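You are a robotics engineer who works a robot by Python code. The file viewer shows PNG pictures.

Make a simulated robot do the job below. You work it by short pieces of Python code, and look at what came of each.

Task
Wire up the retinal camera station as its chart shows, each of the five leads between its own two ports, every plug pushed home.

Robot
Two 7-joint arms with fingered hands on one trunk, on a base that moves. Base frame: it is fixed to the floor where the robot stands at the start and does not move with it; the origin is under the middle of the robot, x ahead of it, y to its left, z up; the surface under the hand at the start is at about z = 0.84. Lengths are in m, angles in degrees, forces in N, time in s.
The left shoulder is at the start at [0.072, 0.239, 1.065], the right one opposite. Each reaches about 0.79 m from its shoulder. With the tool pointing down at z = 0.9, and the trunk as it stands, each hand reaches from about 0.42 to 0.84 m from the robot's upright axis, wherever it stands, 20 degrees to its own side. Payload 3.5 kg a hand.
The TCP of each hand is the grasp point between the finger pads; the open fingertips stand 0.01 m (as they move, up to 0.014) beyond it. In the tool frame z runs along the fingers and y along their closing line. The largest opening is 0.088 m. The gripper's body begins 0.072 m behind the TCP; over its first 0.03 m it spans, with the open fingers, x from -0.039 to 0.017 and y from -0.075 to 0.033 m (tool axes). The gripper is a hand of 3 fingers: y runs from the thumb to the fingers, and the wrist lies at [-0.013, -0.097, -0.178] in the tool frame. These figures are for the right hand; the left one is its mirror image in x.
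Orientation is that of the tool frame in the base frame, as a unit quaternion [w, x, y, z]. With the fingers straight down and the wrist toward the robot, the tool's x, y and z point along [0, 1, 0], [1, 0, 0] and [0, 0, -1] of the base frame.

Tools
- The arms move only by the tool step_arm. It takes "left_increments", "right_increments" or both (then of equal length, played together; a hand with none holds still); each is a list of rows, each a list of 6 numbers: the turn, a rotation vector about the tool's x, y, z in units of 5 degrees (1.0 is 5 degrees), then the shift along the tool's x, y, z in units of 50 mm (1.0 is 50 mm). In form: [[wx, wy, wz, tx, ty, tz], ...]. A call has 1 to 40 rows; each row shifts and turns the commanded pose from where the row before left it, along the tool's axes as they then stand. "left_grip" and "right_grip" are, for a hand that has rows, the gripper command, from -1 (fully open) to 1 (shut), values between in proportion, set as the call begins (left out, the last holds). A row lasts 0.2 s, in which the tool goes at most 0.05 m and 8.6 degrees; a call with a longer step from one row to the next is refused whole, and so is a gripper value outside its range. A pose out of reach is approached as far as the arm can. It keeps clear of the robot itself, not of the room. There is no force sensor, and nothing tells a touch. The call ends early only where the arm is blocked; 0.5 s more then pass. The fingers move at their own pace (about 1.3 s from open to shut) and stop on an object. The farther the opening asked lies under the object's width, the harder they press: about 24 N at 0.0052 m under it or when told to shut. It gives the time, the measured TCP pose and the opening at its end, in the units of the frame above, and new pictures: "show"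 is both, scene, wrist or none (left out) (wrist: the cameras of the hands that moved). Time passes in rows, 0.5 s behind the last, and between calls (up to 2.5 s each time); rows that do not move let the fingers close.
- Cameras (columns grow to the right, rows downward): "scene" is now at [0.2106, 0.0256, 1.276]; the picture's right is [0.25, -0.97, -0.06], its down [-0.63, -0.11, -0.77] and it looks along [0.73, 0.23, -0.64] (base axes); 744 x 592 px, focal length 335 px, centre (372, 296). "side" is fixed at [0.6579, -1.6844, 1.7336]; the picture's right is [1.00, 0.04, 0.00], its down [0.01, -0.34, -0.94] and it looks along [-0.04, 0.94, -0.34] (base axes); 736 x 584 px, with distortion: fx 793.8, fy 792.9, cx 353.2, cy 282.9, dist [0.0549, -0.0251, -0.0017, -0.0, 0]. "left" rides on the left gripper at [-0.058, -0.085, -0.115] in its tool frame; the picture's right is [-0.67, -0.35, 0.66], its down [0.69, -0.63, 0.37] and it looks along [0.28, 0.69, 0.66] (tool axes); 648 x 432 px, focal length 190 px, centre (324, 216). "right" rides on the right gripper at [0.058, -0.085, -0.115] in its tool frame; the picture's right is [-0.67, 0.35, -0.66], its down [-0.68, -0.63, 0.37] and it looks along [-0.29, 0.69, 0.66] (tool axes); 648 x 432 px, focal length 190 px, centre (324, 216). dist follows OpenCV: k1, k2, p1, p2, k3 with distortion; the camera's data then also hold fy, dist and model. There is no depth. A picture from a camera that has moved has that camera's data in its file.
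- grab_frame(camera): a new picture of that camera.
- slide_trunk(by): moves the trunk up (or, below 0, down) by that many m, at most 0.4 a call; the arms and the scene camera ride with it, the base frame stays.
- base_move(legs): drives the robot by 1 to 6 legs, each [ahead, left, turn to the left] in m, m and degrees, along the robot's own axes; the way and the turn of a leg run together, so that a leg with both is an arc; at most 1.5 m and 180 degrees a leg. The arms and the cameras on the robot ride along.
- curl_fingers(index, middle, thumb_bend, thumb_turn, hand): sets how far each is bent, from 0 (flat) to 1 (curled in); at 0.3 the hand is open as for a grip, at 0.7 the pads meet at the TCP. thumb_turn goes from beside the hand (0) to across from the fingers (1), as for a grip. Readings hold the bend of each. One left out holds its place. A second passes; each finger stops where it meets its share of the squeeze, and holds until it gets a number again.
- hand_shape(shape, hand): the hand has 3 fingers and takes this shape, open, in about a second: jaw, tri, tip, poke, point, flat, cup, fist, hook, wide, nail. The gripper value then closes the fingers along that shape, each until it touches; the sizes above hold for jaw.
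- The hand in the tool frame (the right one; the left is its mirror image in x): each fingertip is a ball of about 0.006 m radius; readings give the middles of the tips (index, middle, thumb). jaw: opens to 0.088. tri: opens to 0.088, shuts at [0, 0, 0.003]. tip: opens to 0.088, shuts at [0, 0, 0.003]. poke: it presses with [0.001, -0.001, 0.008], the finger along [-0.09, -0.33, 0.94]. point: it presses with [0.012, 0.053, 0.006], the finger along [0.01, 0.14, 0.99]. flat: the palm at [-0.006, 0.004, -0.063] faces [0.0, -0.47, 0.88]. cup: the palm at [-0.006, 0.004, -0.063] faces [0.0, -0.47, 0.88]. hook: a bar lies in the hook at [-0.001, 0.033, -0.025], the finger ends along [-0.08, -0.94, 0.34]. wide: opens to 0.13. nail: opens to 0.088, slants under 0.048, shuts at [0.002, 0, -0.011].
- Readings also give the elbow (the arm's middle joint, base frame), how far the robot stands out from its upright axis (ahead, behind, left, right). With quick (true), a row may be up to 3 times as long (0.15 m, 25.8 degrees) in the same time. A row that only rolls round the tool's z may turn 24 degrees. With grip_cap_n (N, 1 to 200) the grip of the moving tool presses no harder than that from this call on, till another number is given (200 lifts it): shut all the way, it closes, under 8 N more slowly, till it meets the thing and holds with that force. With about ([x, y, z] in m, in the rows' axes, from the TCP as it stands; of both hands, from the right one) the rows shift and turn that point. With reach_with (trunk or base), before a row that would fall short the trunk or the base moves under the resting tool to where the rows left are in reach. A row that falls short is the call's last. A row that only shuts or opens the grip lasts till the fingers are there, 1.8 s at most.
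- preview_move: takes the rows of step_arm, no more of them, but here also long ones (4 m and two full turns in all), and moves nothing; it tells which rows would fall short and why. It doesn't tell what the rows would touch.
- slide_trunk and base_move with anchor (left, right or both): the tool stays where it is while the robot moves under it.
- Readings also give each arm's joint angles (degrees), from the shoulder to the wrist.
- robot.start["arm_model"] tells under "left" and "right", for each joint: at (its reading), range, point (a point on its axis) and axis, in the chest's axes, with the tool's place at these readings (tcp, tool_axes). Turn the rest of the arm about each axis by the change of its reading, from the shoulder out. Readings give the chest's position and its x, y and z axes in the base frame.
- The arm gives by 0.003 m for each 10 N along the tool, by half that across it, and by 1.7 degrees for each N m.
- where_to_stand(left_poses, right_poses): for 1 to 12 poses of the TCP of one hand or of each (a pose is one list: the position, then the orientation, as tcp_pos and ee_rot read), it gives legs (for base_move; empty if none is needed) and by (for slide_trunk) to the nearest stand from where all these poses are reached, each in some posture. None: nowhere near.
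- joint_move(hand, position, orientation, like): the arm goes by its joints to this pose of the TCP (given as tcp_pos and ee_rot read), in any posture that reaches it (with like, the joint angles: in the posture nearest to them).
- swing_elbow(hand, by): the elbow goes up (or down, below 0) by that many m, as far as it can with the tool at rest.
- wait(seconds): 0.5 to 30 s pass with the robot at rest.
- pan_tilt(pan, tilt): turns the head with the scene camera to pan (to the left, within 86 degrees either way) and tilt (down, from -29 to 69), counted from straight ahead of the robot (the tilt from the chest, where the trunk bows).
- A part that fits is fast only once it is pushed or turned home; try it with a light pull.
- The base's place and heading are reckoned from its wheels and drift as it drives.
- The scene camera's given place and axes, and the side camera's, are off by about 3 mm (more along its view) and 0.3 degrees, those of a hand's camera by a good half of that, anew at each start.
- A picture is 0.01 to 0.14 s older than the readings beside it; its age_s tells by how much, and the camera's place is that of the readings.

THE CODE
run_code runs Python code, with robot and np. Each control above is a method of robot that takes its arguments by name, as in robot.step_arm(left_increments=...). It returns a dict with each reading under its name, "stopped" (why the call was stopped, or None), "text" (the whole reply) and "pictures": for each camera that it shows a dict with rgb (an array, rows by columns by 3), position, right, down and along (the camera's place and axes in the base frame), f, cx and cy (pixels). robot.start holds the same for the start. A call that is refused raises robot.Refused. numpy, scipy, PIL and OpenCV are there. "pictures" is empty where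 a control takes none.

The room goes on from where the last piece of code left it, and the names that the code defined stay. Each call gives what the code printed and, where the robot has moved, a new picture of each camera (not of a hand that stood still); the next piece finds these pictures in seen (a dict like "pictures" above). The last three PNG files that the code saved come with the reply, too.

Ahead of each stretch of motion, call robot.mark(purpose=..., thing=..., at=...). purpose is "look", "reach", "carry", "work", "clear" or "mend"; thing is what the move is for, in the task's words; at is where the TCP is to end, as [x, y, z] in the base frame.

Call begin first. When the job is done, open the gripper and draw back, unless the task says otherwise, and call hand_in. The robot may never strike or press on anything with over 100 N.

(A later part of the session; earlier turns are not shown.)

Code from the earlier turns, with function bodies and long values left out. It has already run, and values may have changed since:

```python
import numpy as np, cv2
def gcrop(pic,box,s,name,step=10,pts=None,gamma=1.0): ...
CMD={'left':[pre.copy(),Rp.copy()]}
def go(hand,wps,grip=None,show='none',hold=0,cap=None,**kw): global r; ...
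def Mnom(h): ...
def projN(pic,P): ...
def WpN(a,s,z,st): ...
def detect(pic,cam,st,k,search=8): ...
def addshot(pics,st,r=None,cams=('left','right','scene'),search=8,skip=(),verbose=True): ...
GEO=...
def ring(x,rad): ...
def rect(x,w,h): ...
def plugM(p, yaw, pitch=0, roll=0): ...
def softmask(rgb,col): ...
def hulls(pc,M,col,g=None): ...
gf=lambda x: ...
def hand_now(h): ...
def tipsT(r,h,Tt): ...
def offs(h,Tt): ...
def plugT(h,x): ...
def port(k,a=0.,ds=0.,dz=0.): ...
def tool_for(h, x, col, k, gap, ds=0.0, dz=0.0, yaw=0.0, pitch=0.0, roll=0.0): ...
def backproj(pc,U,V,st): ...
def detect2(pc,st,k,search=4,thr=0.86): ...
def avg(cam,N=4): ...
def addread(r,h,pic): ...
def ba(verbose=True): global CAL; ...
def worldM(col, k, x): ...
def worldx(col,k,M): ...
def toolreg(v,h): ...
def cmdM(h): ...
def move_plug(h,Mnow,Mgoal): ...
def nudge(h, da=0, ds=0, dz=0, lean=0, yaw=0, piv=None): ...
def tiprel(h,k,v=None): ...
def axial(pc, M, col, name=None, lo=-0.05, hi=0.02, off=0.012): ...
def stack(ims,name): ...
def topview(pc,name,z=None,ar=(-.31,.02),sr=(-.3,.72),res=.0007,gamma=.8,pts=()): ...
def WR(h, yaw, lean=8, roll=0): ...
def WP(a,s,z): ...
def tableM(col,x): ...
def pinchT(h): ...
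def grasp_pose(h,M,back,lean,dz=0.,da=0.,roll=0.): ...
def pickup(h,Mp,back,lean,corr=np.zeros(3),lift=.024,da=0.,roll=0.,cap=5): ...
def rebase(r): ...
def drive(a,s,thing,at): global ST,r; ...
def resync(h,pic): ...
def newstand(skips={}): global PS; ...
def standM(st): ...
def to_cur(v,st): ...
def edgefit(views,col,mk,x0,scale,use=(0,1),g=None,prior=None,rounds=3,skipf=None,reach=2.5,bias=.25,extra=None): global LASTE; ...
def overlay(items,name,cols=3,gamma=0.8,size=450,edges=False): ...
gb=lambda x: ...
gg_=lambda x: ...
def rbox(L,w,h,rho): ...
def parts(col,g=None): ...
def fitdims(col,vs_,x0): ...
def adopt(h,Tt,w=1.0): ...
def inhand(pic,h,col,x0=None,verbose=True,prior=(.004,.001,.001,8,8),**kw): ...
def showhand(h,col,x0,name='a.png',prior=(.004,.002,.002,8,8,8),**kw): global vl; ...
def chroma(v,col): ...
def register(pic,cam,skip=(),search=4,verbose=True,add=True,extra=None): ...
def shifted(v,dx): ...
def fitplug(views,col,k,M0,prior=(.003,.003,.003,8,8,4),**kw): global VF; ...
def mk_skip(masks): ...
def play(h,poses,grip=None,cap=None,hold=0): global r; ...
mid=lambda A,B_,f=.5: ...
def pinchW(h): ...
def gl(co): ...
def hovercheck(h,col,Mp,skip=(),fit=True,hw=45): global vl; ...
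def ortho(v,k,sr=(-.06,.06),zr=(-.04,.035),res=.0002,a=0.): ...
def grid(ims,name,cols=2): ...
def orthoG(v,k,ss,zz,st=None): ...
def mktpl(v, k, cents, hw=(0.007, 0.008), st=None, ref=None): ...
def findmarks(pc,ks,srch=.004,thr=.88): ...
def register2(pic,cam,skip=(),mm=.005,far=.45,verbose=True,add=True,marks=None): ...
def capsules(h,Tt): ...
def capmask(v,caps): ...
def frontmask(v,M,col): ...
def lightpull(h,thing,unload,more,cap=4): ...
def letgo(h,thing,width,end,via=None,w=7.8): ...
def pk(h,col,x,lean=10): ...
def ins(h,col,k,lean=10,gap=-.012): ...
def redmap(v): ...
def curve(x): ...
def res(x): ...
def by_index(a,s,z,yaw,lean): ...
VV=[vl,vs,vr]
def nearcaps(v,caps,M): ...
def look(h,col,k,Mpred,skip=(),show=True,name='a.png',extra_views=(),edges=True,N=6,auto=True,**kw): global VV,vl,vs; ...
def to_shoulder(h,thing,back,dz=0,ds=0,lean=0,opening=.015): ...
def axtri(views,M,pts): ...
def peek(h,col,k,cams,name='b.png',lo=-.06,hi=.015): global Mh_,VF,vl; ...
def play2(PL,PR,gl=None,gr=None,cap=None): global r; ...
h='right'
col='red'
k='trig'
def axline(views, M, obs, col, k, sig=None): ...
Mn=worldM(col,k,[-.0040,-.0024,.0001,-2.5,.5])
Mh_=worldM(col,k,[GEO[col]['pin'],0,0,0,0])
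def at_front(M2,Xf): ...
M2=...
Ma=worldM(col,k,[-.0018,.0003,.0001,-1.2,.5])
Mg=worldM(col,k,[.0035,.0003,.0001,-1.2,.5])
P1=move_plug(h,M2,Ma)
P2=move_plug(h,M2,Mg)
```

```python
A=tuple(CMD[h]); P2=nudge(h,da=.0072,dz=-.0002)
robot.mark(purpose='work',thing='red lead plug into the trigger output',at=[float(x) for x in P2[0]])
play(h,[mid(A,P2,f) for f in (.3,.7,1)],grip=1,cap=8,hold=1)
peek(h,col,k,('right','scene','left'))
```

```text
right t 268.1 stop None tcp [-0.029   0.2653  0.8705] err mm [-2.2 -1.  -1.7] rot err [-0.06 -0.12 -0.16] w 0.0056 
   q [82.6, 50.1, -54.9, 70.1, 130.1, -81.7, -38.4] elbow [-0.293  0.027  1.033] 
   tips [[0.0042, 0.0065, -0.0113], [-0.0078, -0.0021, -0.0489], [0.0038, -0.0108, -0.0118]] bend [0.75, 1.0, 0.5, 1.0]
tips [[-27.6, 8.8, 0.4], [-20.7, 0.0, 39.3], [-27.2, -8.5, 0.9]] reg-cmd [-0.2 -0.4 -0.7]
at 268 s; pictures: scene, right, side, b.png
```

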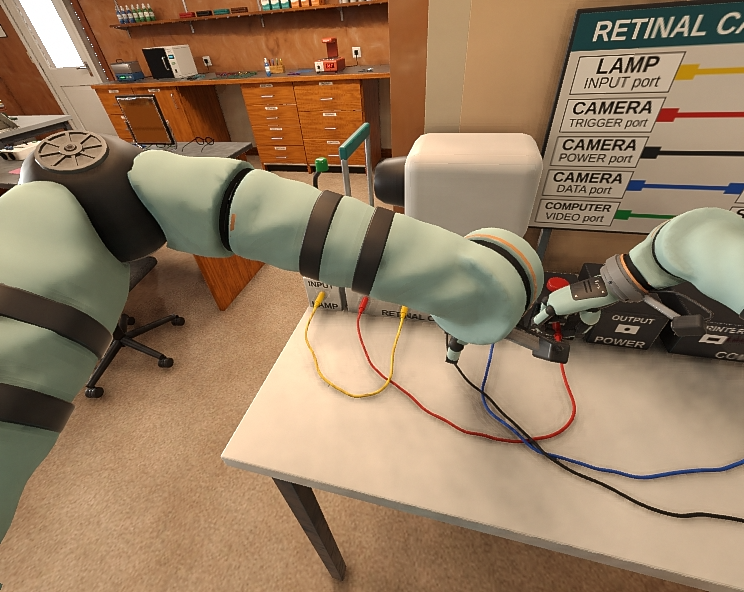

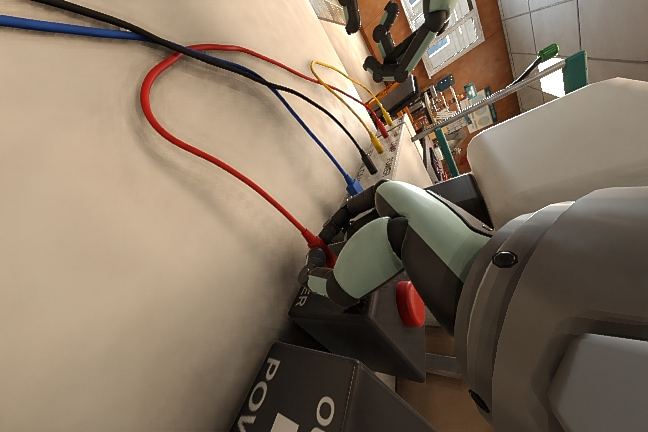

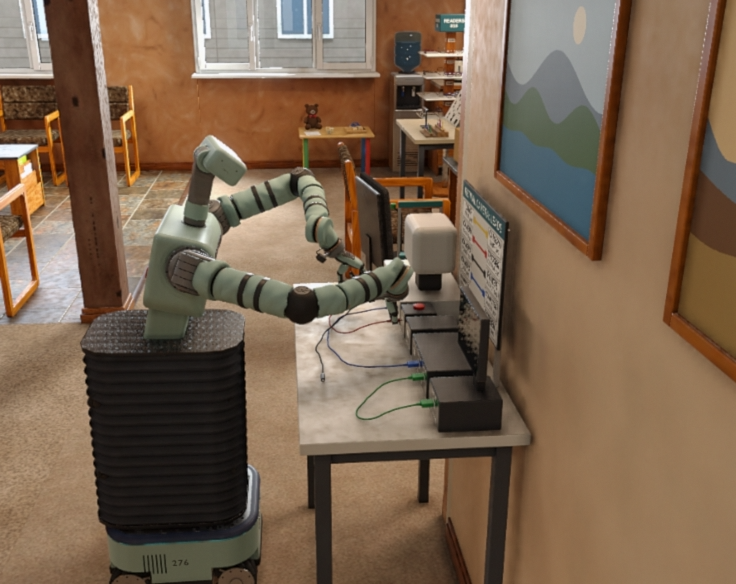

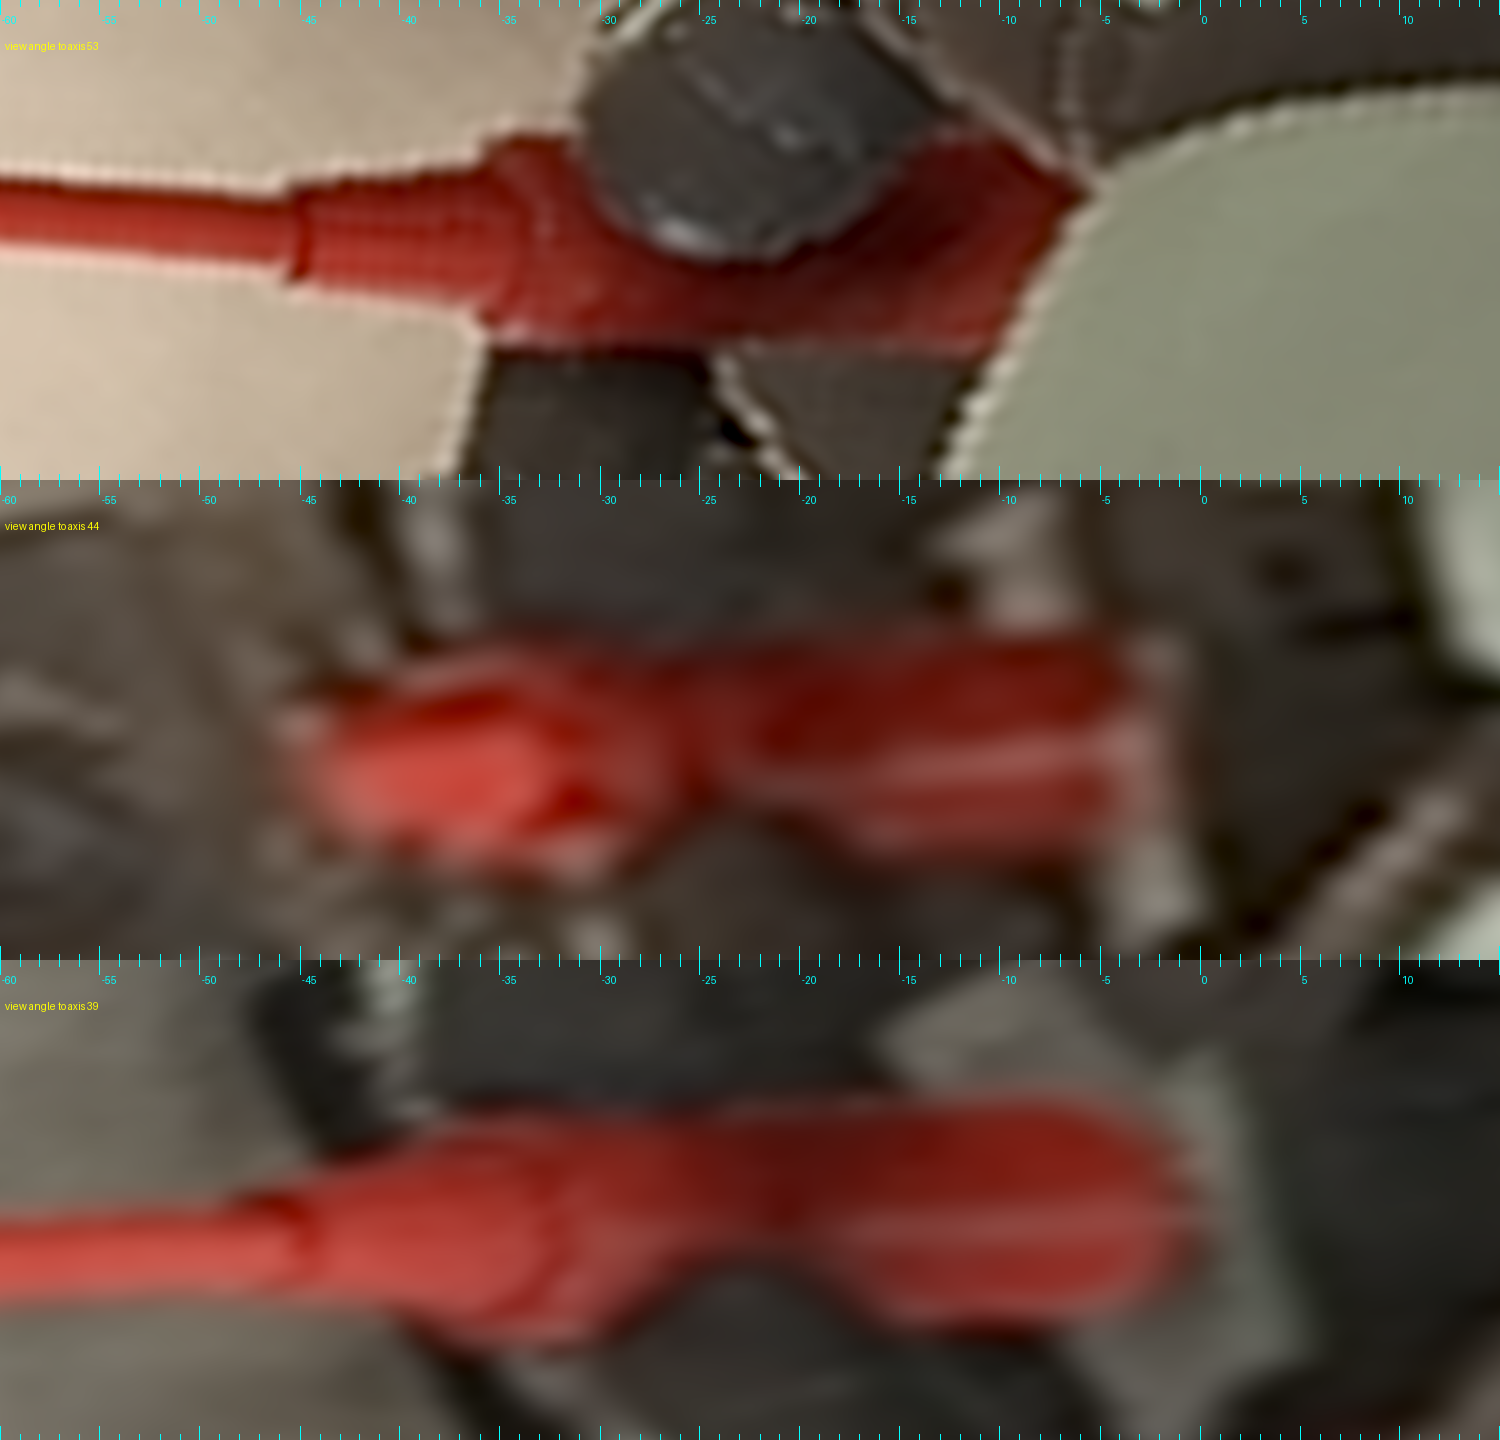

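```python
print(axtri(VF,Mh_,[(-45.5,-.3),(-44.5,2.3),(-46.5,2.1)]))
to_shoulder(h,'red lead plug in the trigger output',.0145,dz=-.0016,ds=.0006,opening=.0125)
peek(h,col,k,('right','scene','left'))
```

```text
res [0.1, 0.9, 0.7] [-44.4   1.4  -2. ]
right t 270.4 stop None tcp [-0.0419  0.2651  0.8701] err mm [-0.6 -1.7 -0.5] rot err [-0.19 -0.01 -0.26] w 0.0135 
   q [81.0, 52.7, -54.7, 76.1, 128.9, -79.9, -35.9] elbow [-0.299  0.012  1.03 ] 
   tips [[0.0019, 0.0114, -0.01], [-0.0068, -0.0023, -0.0403], [0.0019, -0.0128, -0.0114]] bend [0.73, 0.94, 0.5, 1.0]
right t 271.9 stop None tcp [-0.042   0.2649  0.8703] err mm [-0.7 -1.9 -0.3] rot err [-0.19 -0.01 -0.26] w 0.005 
   q [81.0, 52.7, -54.7, 76.1, 129.0, -79.9, -35.9] elbow [-0.299  0.012  1.03 ] 
   tips [[0.0033, 0.0066, -0.0115], [-0.0071, -0.0027, -0.0473], [0.0024, -0.0083, -0.0134]] bend [0.75, 0.99, 0.5, 1.0]
tips [[-41.2, 9.4, -0.2], [-35.6, -0.0, 36.6], [-40.5, -5.5, 1.8]] reg-cmd [-0.2 -0.5 -0. ]
at 272 s; pictures: scene, right, side, b.png
```

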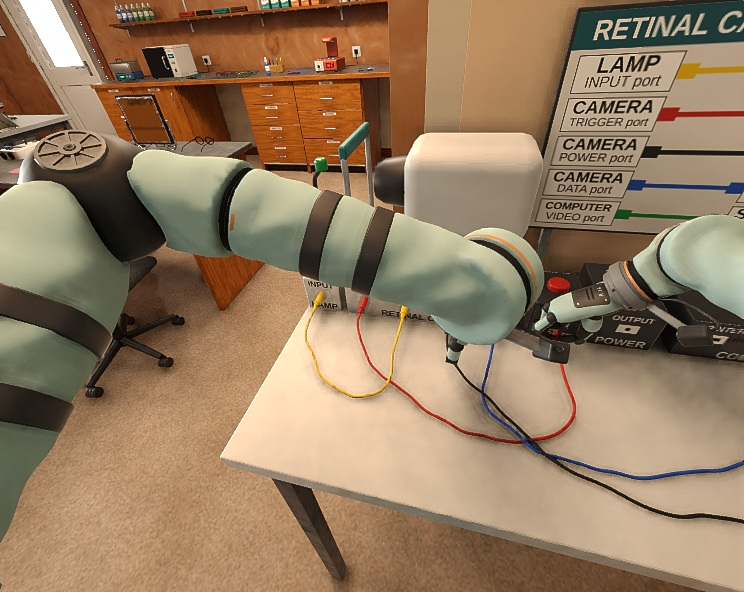

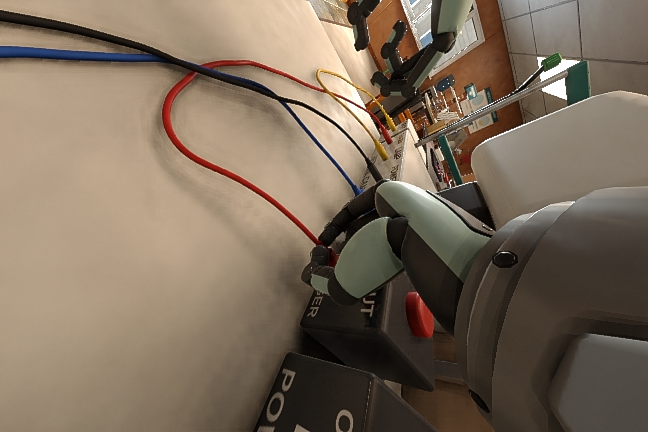

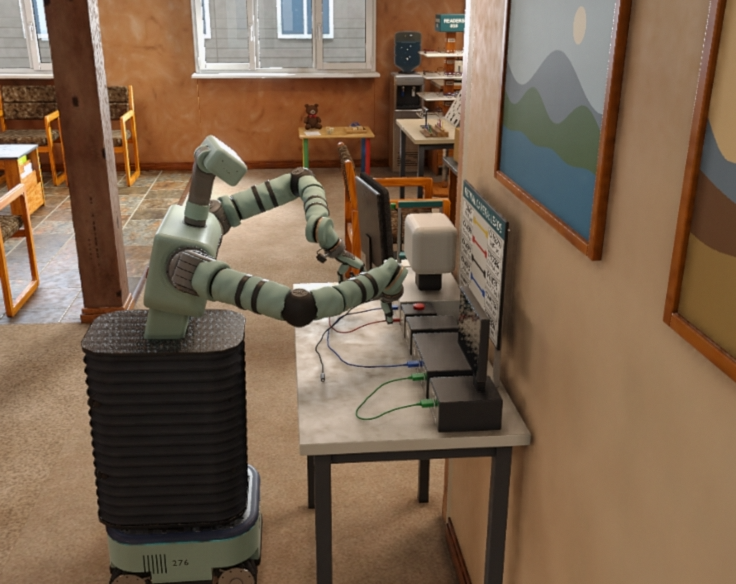

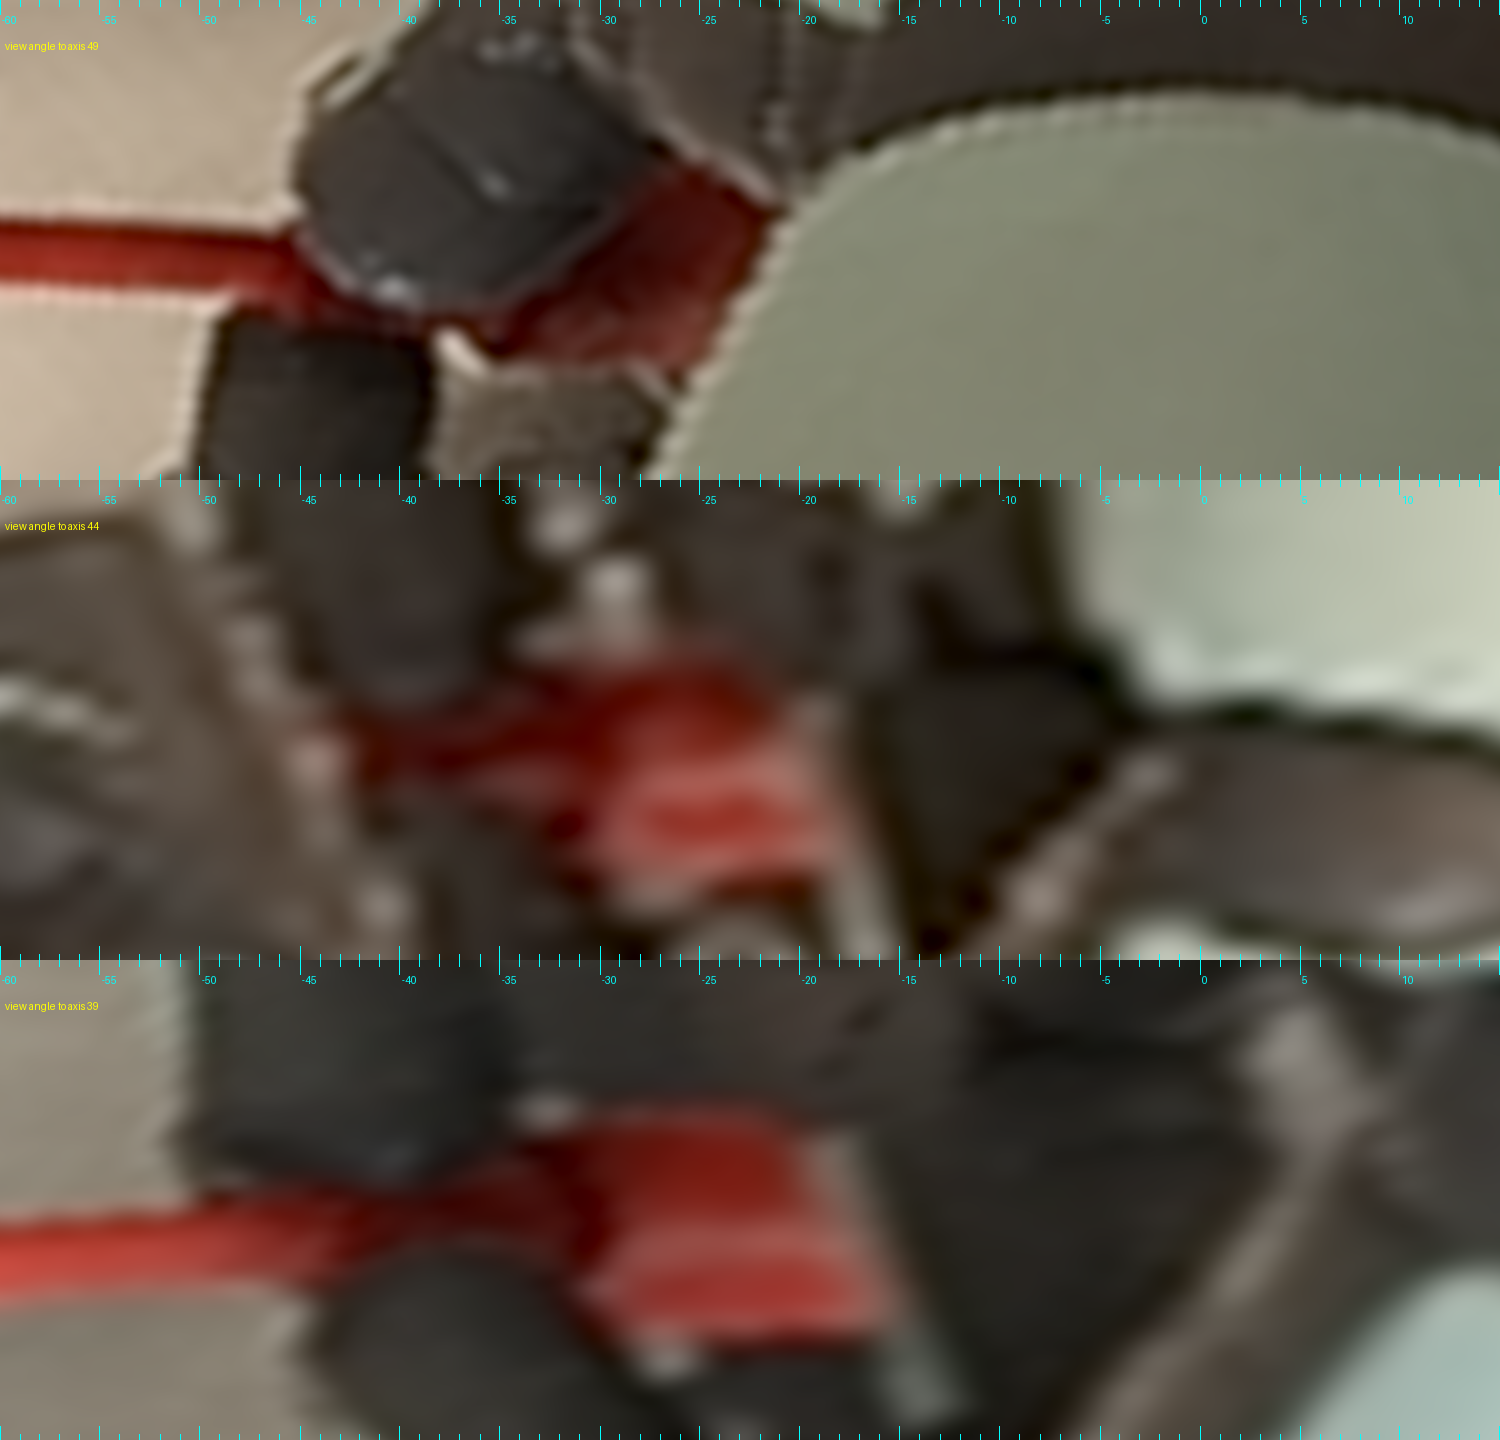

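```python
M2=axline(VF,Mh_,[[(-45,1.35),(-30,1.15),(0,0)],[(-40,2.2),(-25,2.5),(0,.5)],[(-46,1.8),(-25,1.4),(0,0)]],col,k)
A=tuple(CMD[h]); P1=nudge(h,da=.003,dz=-.0006,ds=-.0014); P2=nudge(h,da=.0128,dz=-.0005,ds=-.0016)
robot.mark(purpose='work',thing='red lead plug home in the trigger output',at=[float(x) for x in P2[0]])
play(h,[P1]+[mid(P1,P2,f) for f in (.3,.6,.85,1)],hold=1)
peek(h,col,k,('right','scene','left'))
```

```text
chi [ 0.6 -0.8  0.3 -0.5 -2.3 -0.4  1.1 -0.3  1. ] tip [14.  -0.4 -0.1] yaw,pitch [-2.5  0.2]
right t 273.6 stop None tcp [-0.0307  0.2638  0.8701] err mm [-2.2 -1.5 -0. ] rot err [-0.18 -0.13 -0.26] w 0.0042 
   q [81.9, 50.7, -54.6, 71.5, 129.6, -81.4, -37.9] elbow [-0.294  0.025  1.027] 
   tips [[0.0028, 0.008, -0.0099], [-0.0065, -0.0028, -0.0413], [0.0054, -0.0105, -0.011]] bend [0.74, 0.94, 0.5, 1.0]
tips [[-30.7, 10.0, -1.5], [-25.7, -0.9, 30.9], [-33.3, -8.6, -0.8]] reg-cmd [-3.1  0.2  0.7]
at 274 s; pictures: scene, right, side, b.png
```

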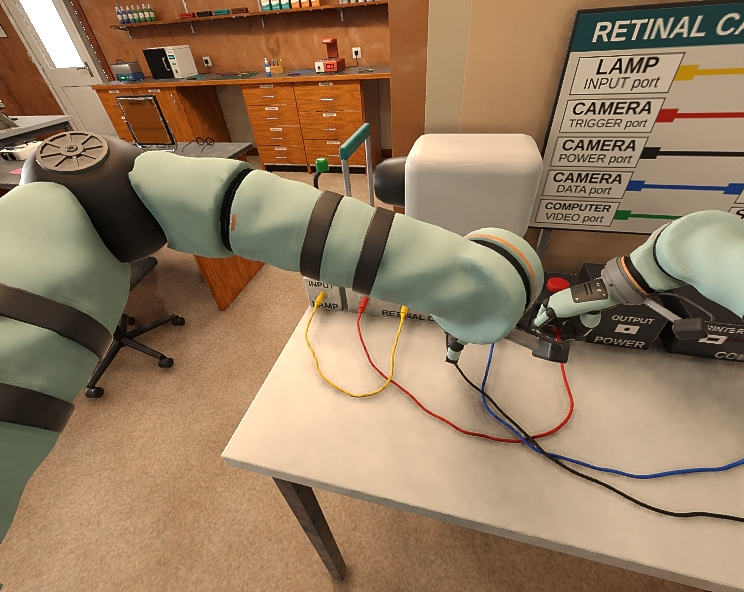

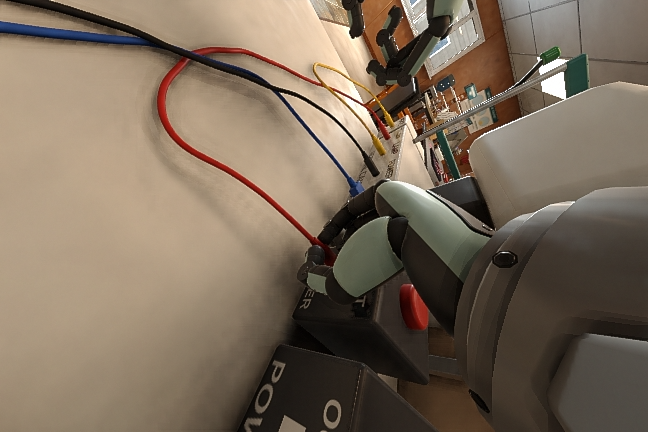

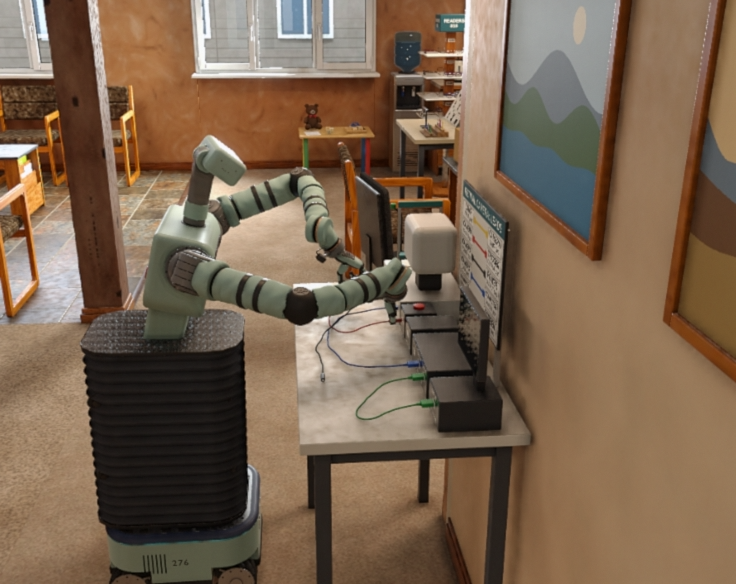

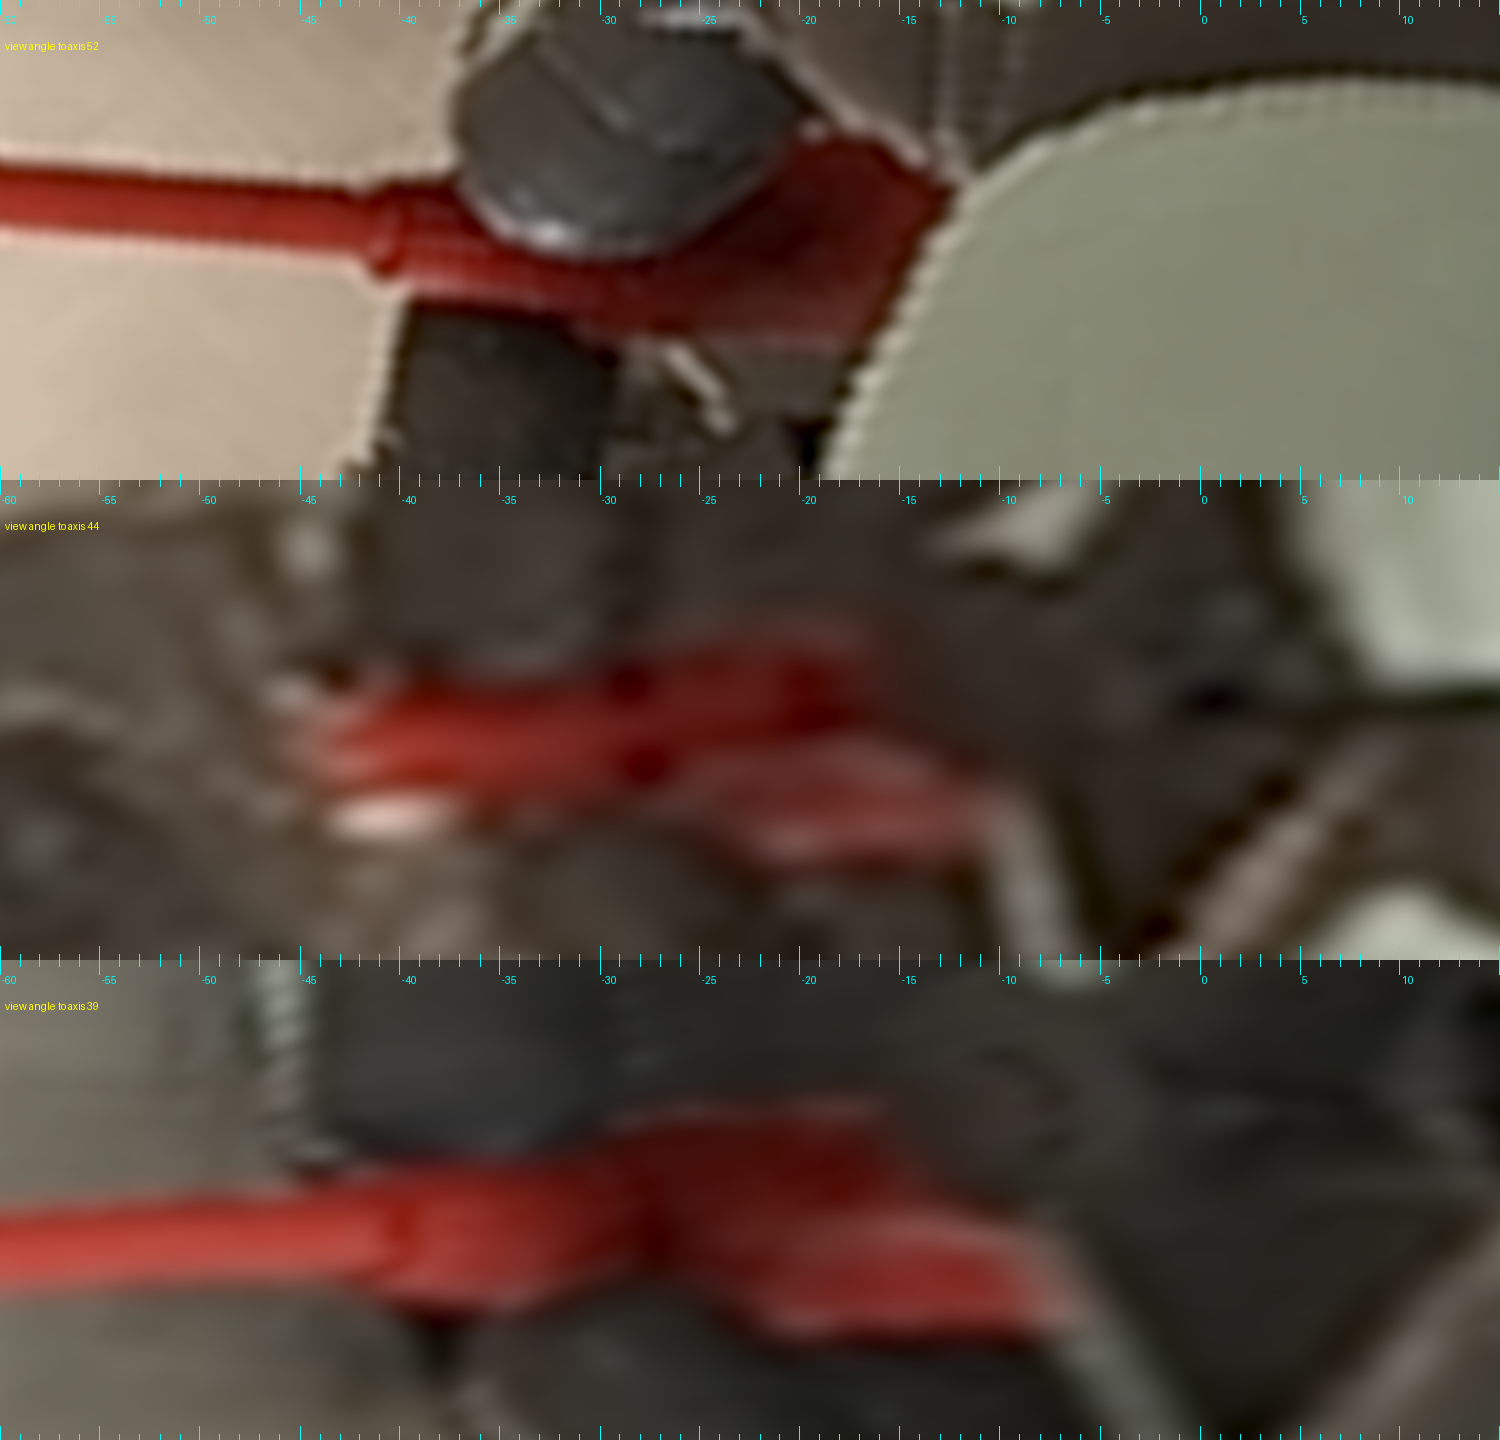

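```python
V0=VF
A=tuple(CMD[h]); P2=nudge(h,da=.005,dz=.0005,ds=-.0004)
robot.mark(purpose='work',thing='red lead plug home in the trigger output',at=[float(x) for x in P2[0]])
play(h,[mid(A,P2,f) for f in (.35,.7,1)],hold=1)
peek(h,col,k,('right','scene','left'))
stack([axial(v,Mh_,col,lo=-.06,hi=.015,off=.008) for v in (V0[0],VF[0],V0[2],VF[2])],'b.png')
```

```text
right t 274.9 stop None tcp [-0.0268  0.2638  0.8704] err mm [-3.4 -1.1 -0.2] rot err [-0.19 -0.01 -0.26] w 0.0059 
   q [82.3, 50.0, -54.5, 69.8, 129.9, -82.0, -38.6] elbow [-0.288  0.03   1.03 ] 
   tips [[0.0035, 0.0074, -0.0112], [-0.007, -0.0034, -0.0474], [0.003, -0.0113, -0.0109]] bend [0.74, 0.99, 0.5, 1.0]
tips [[-25.9, 8.6, -1.0], [-20.3, -2.3, 36.3], [-25.3, -10.1, -1.3]] reg-cmd [-2.5 -0.1 -0.5]
at 275 s; pictures: scene, right, side, b.png
```

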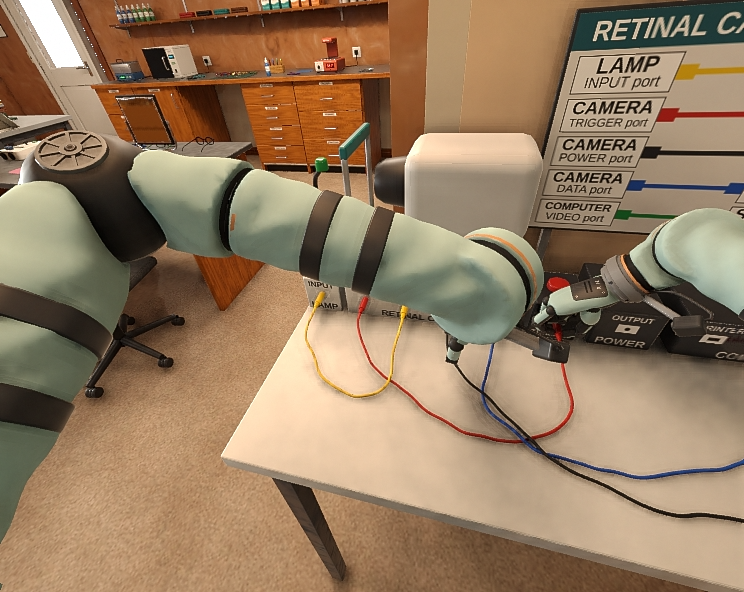

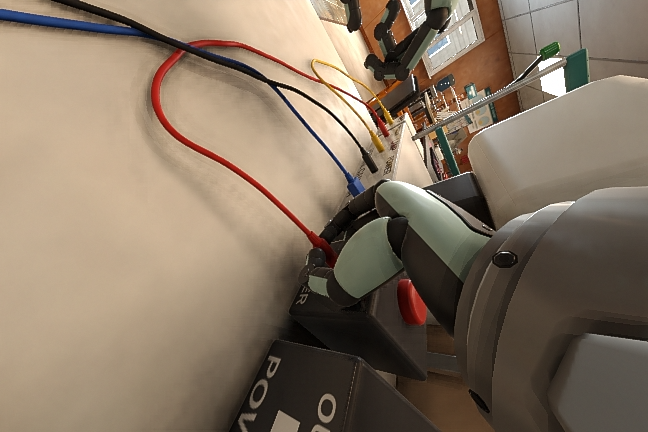

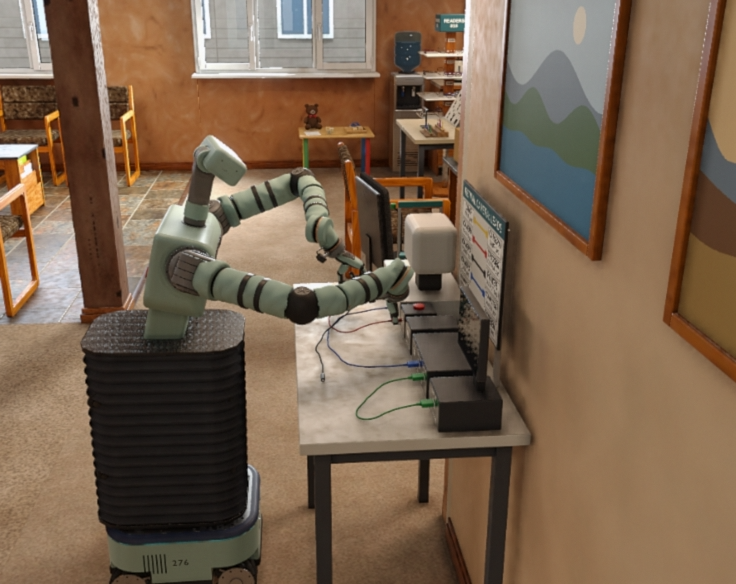

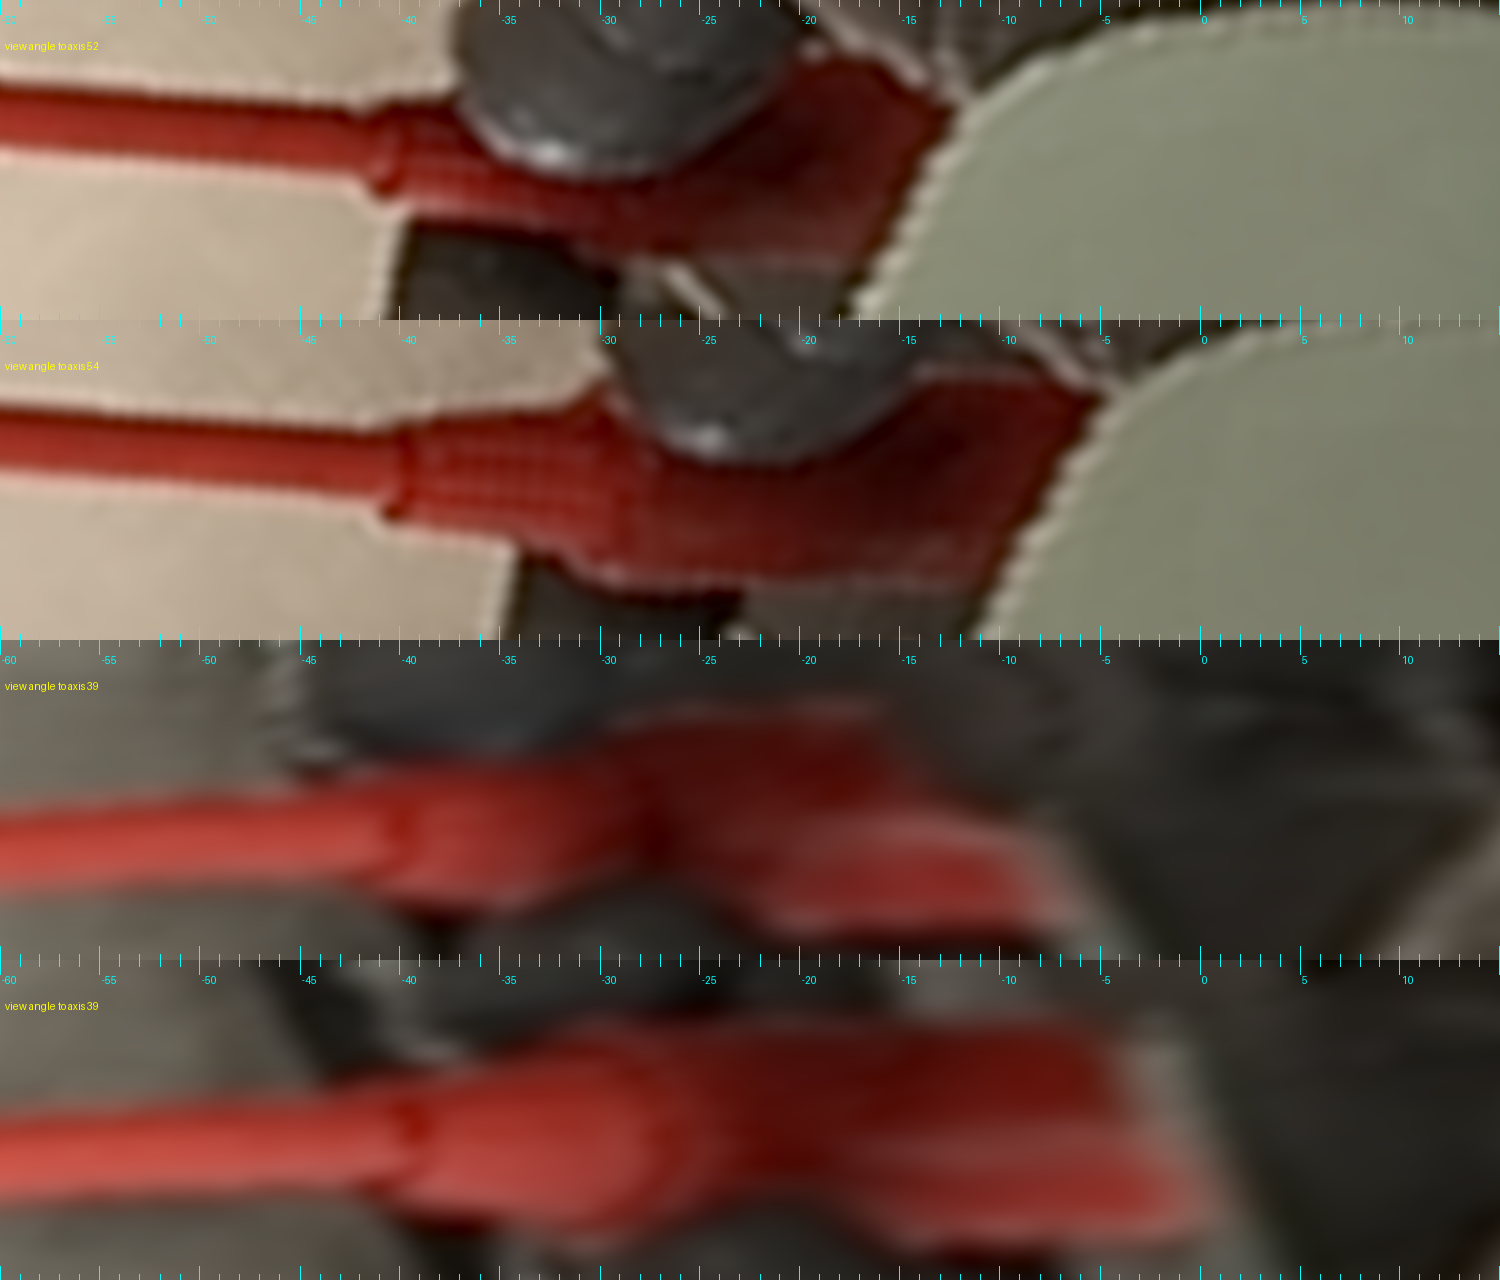

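```python
print(axtri(V0,Mh_,[(-41.2,-.6),None,(-41.3,1.6)]))
print(axtri(VF,Mh_,[(-40.6,-.5),None,(-40.9,1.4)]))
stack([axial(v,Mh_,col,lo=-.055,hi=.015,off=.009) for v in VF],'b.png')
psd=avg('side',6); gcrop(psd,(360,295,430,345),14,'c.png',step=5)
```

```text
res [0.1, 0.1] [-40.2   0.8  -1.8]
res [0.0, 0.0] [-39.9   0.7  -1.6]
at 275 s; pictures: b.png, c.png
```

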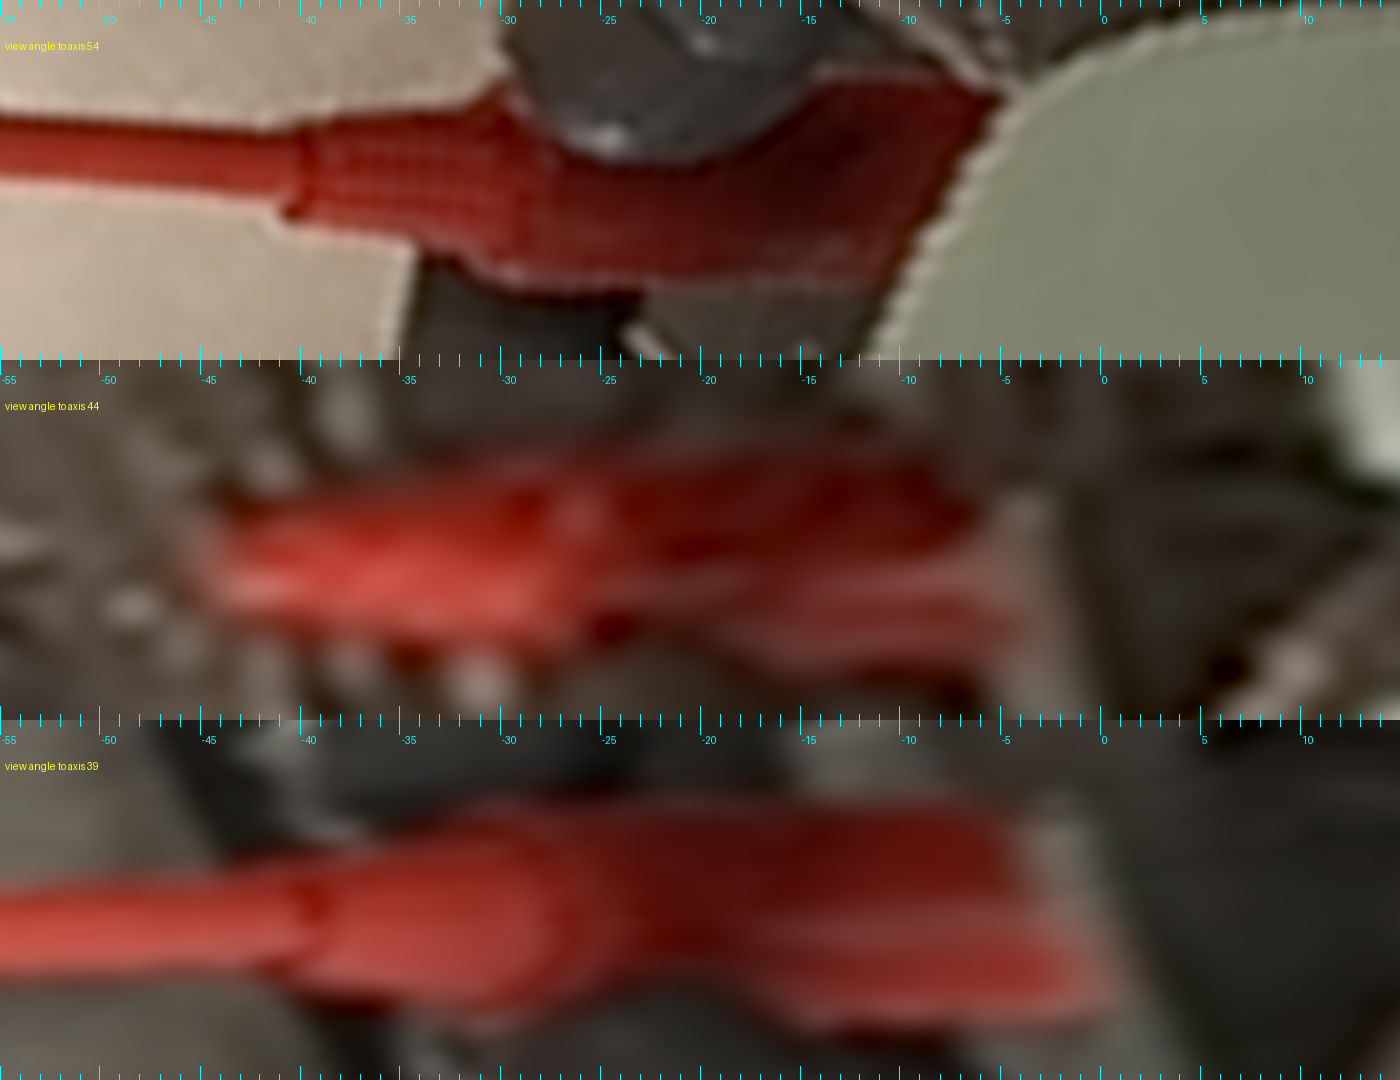

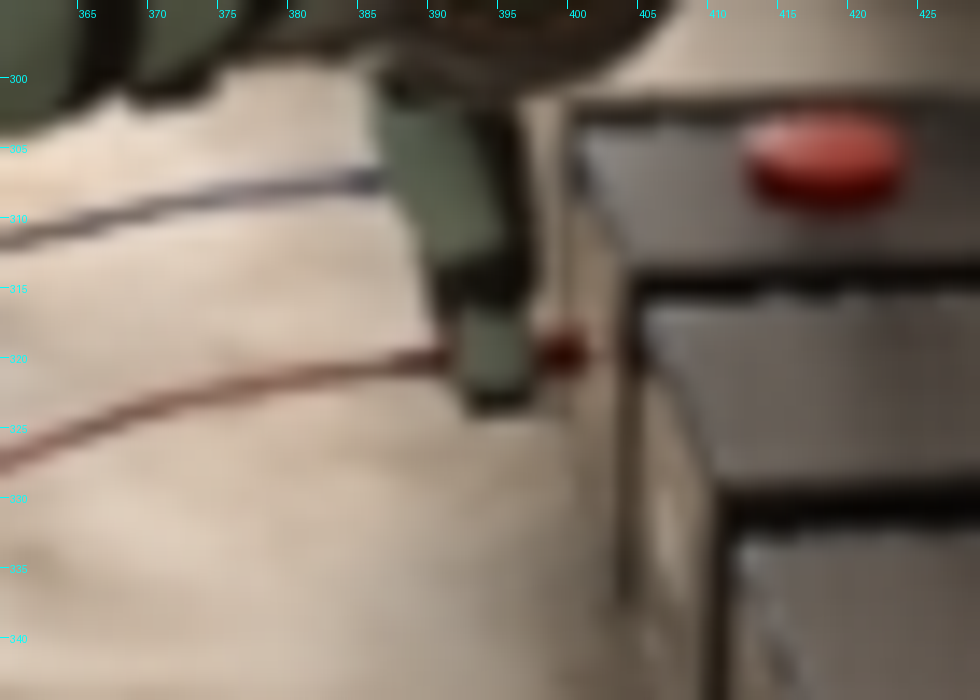

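```python
V0=VF
A=tuple(CMD[h]); P0=nudge(h,da=-.0005,dz=.0003); P2=nudge(h,da=.0035,dz=.001)
robot.mark(purpose='work',thing='red lead plug home in the trigger output',at=[float(x) for x in P2[0]])
play(h,[P0,P0]+[mid(P0,P2,f) for f in (.35,.7,1)],grip=1,cap=20,hold=1)
peek(h,col,k,('right','scene','left'))
stack([axial(v,Mh_,col,lo=-.06,hi=.015,off=.008) for v in (V0[0],VF[0],V0[2],VF[2])],'b.png')
```

```text
right t 276.2 stop None tcp [-0.0235  0.2639  0.8707] err mm [-3.5 -1.  -0.9] rot err [-0.3  -0.02 -0.26] w 0.0054 
   q [82.6, 49.3, -54.4, 68.4, 130.2, -82.5, -39.0] elbow [-0.291  0.031  1.029] 
   tips [[0.003, 0.0071, -0.0112], [-0.0074, -0.0023, -0.0498], [0.0039, -0.0099, -0.0117]] bend [0.75, 1.0, 0.5, 1.0]
tips [[-22.8, 8.6, -0.6], [-17.6, -0.9, 39.0], [-23.6, -8.4, -0.3]] reg-cmd [-3.3  0.2 -1.1]
at 276 s; pictures: scene, side, b.png
```

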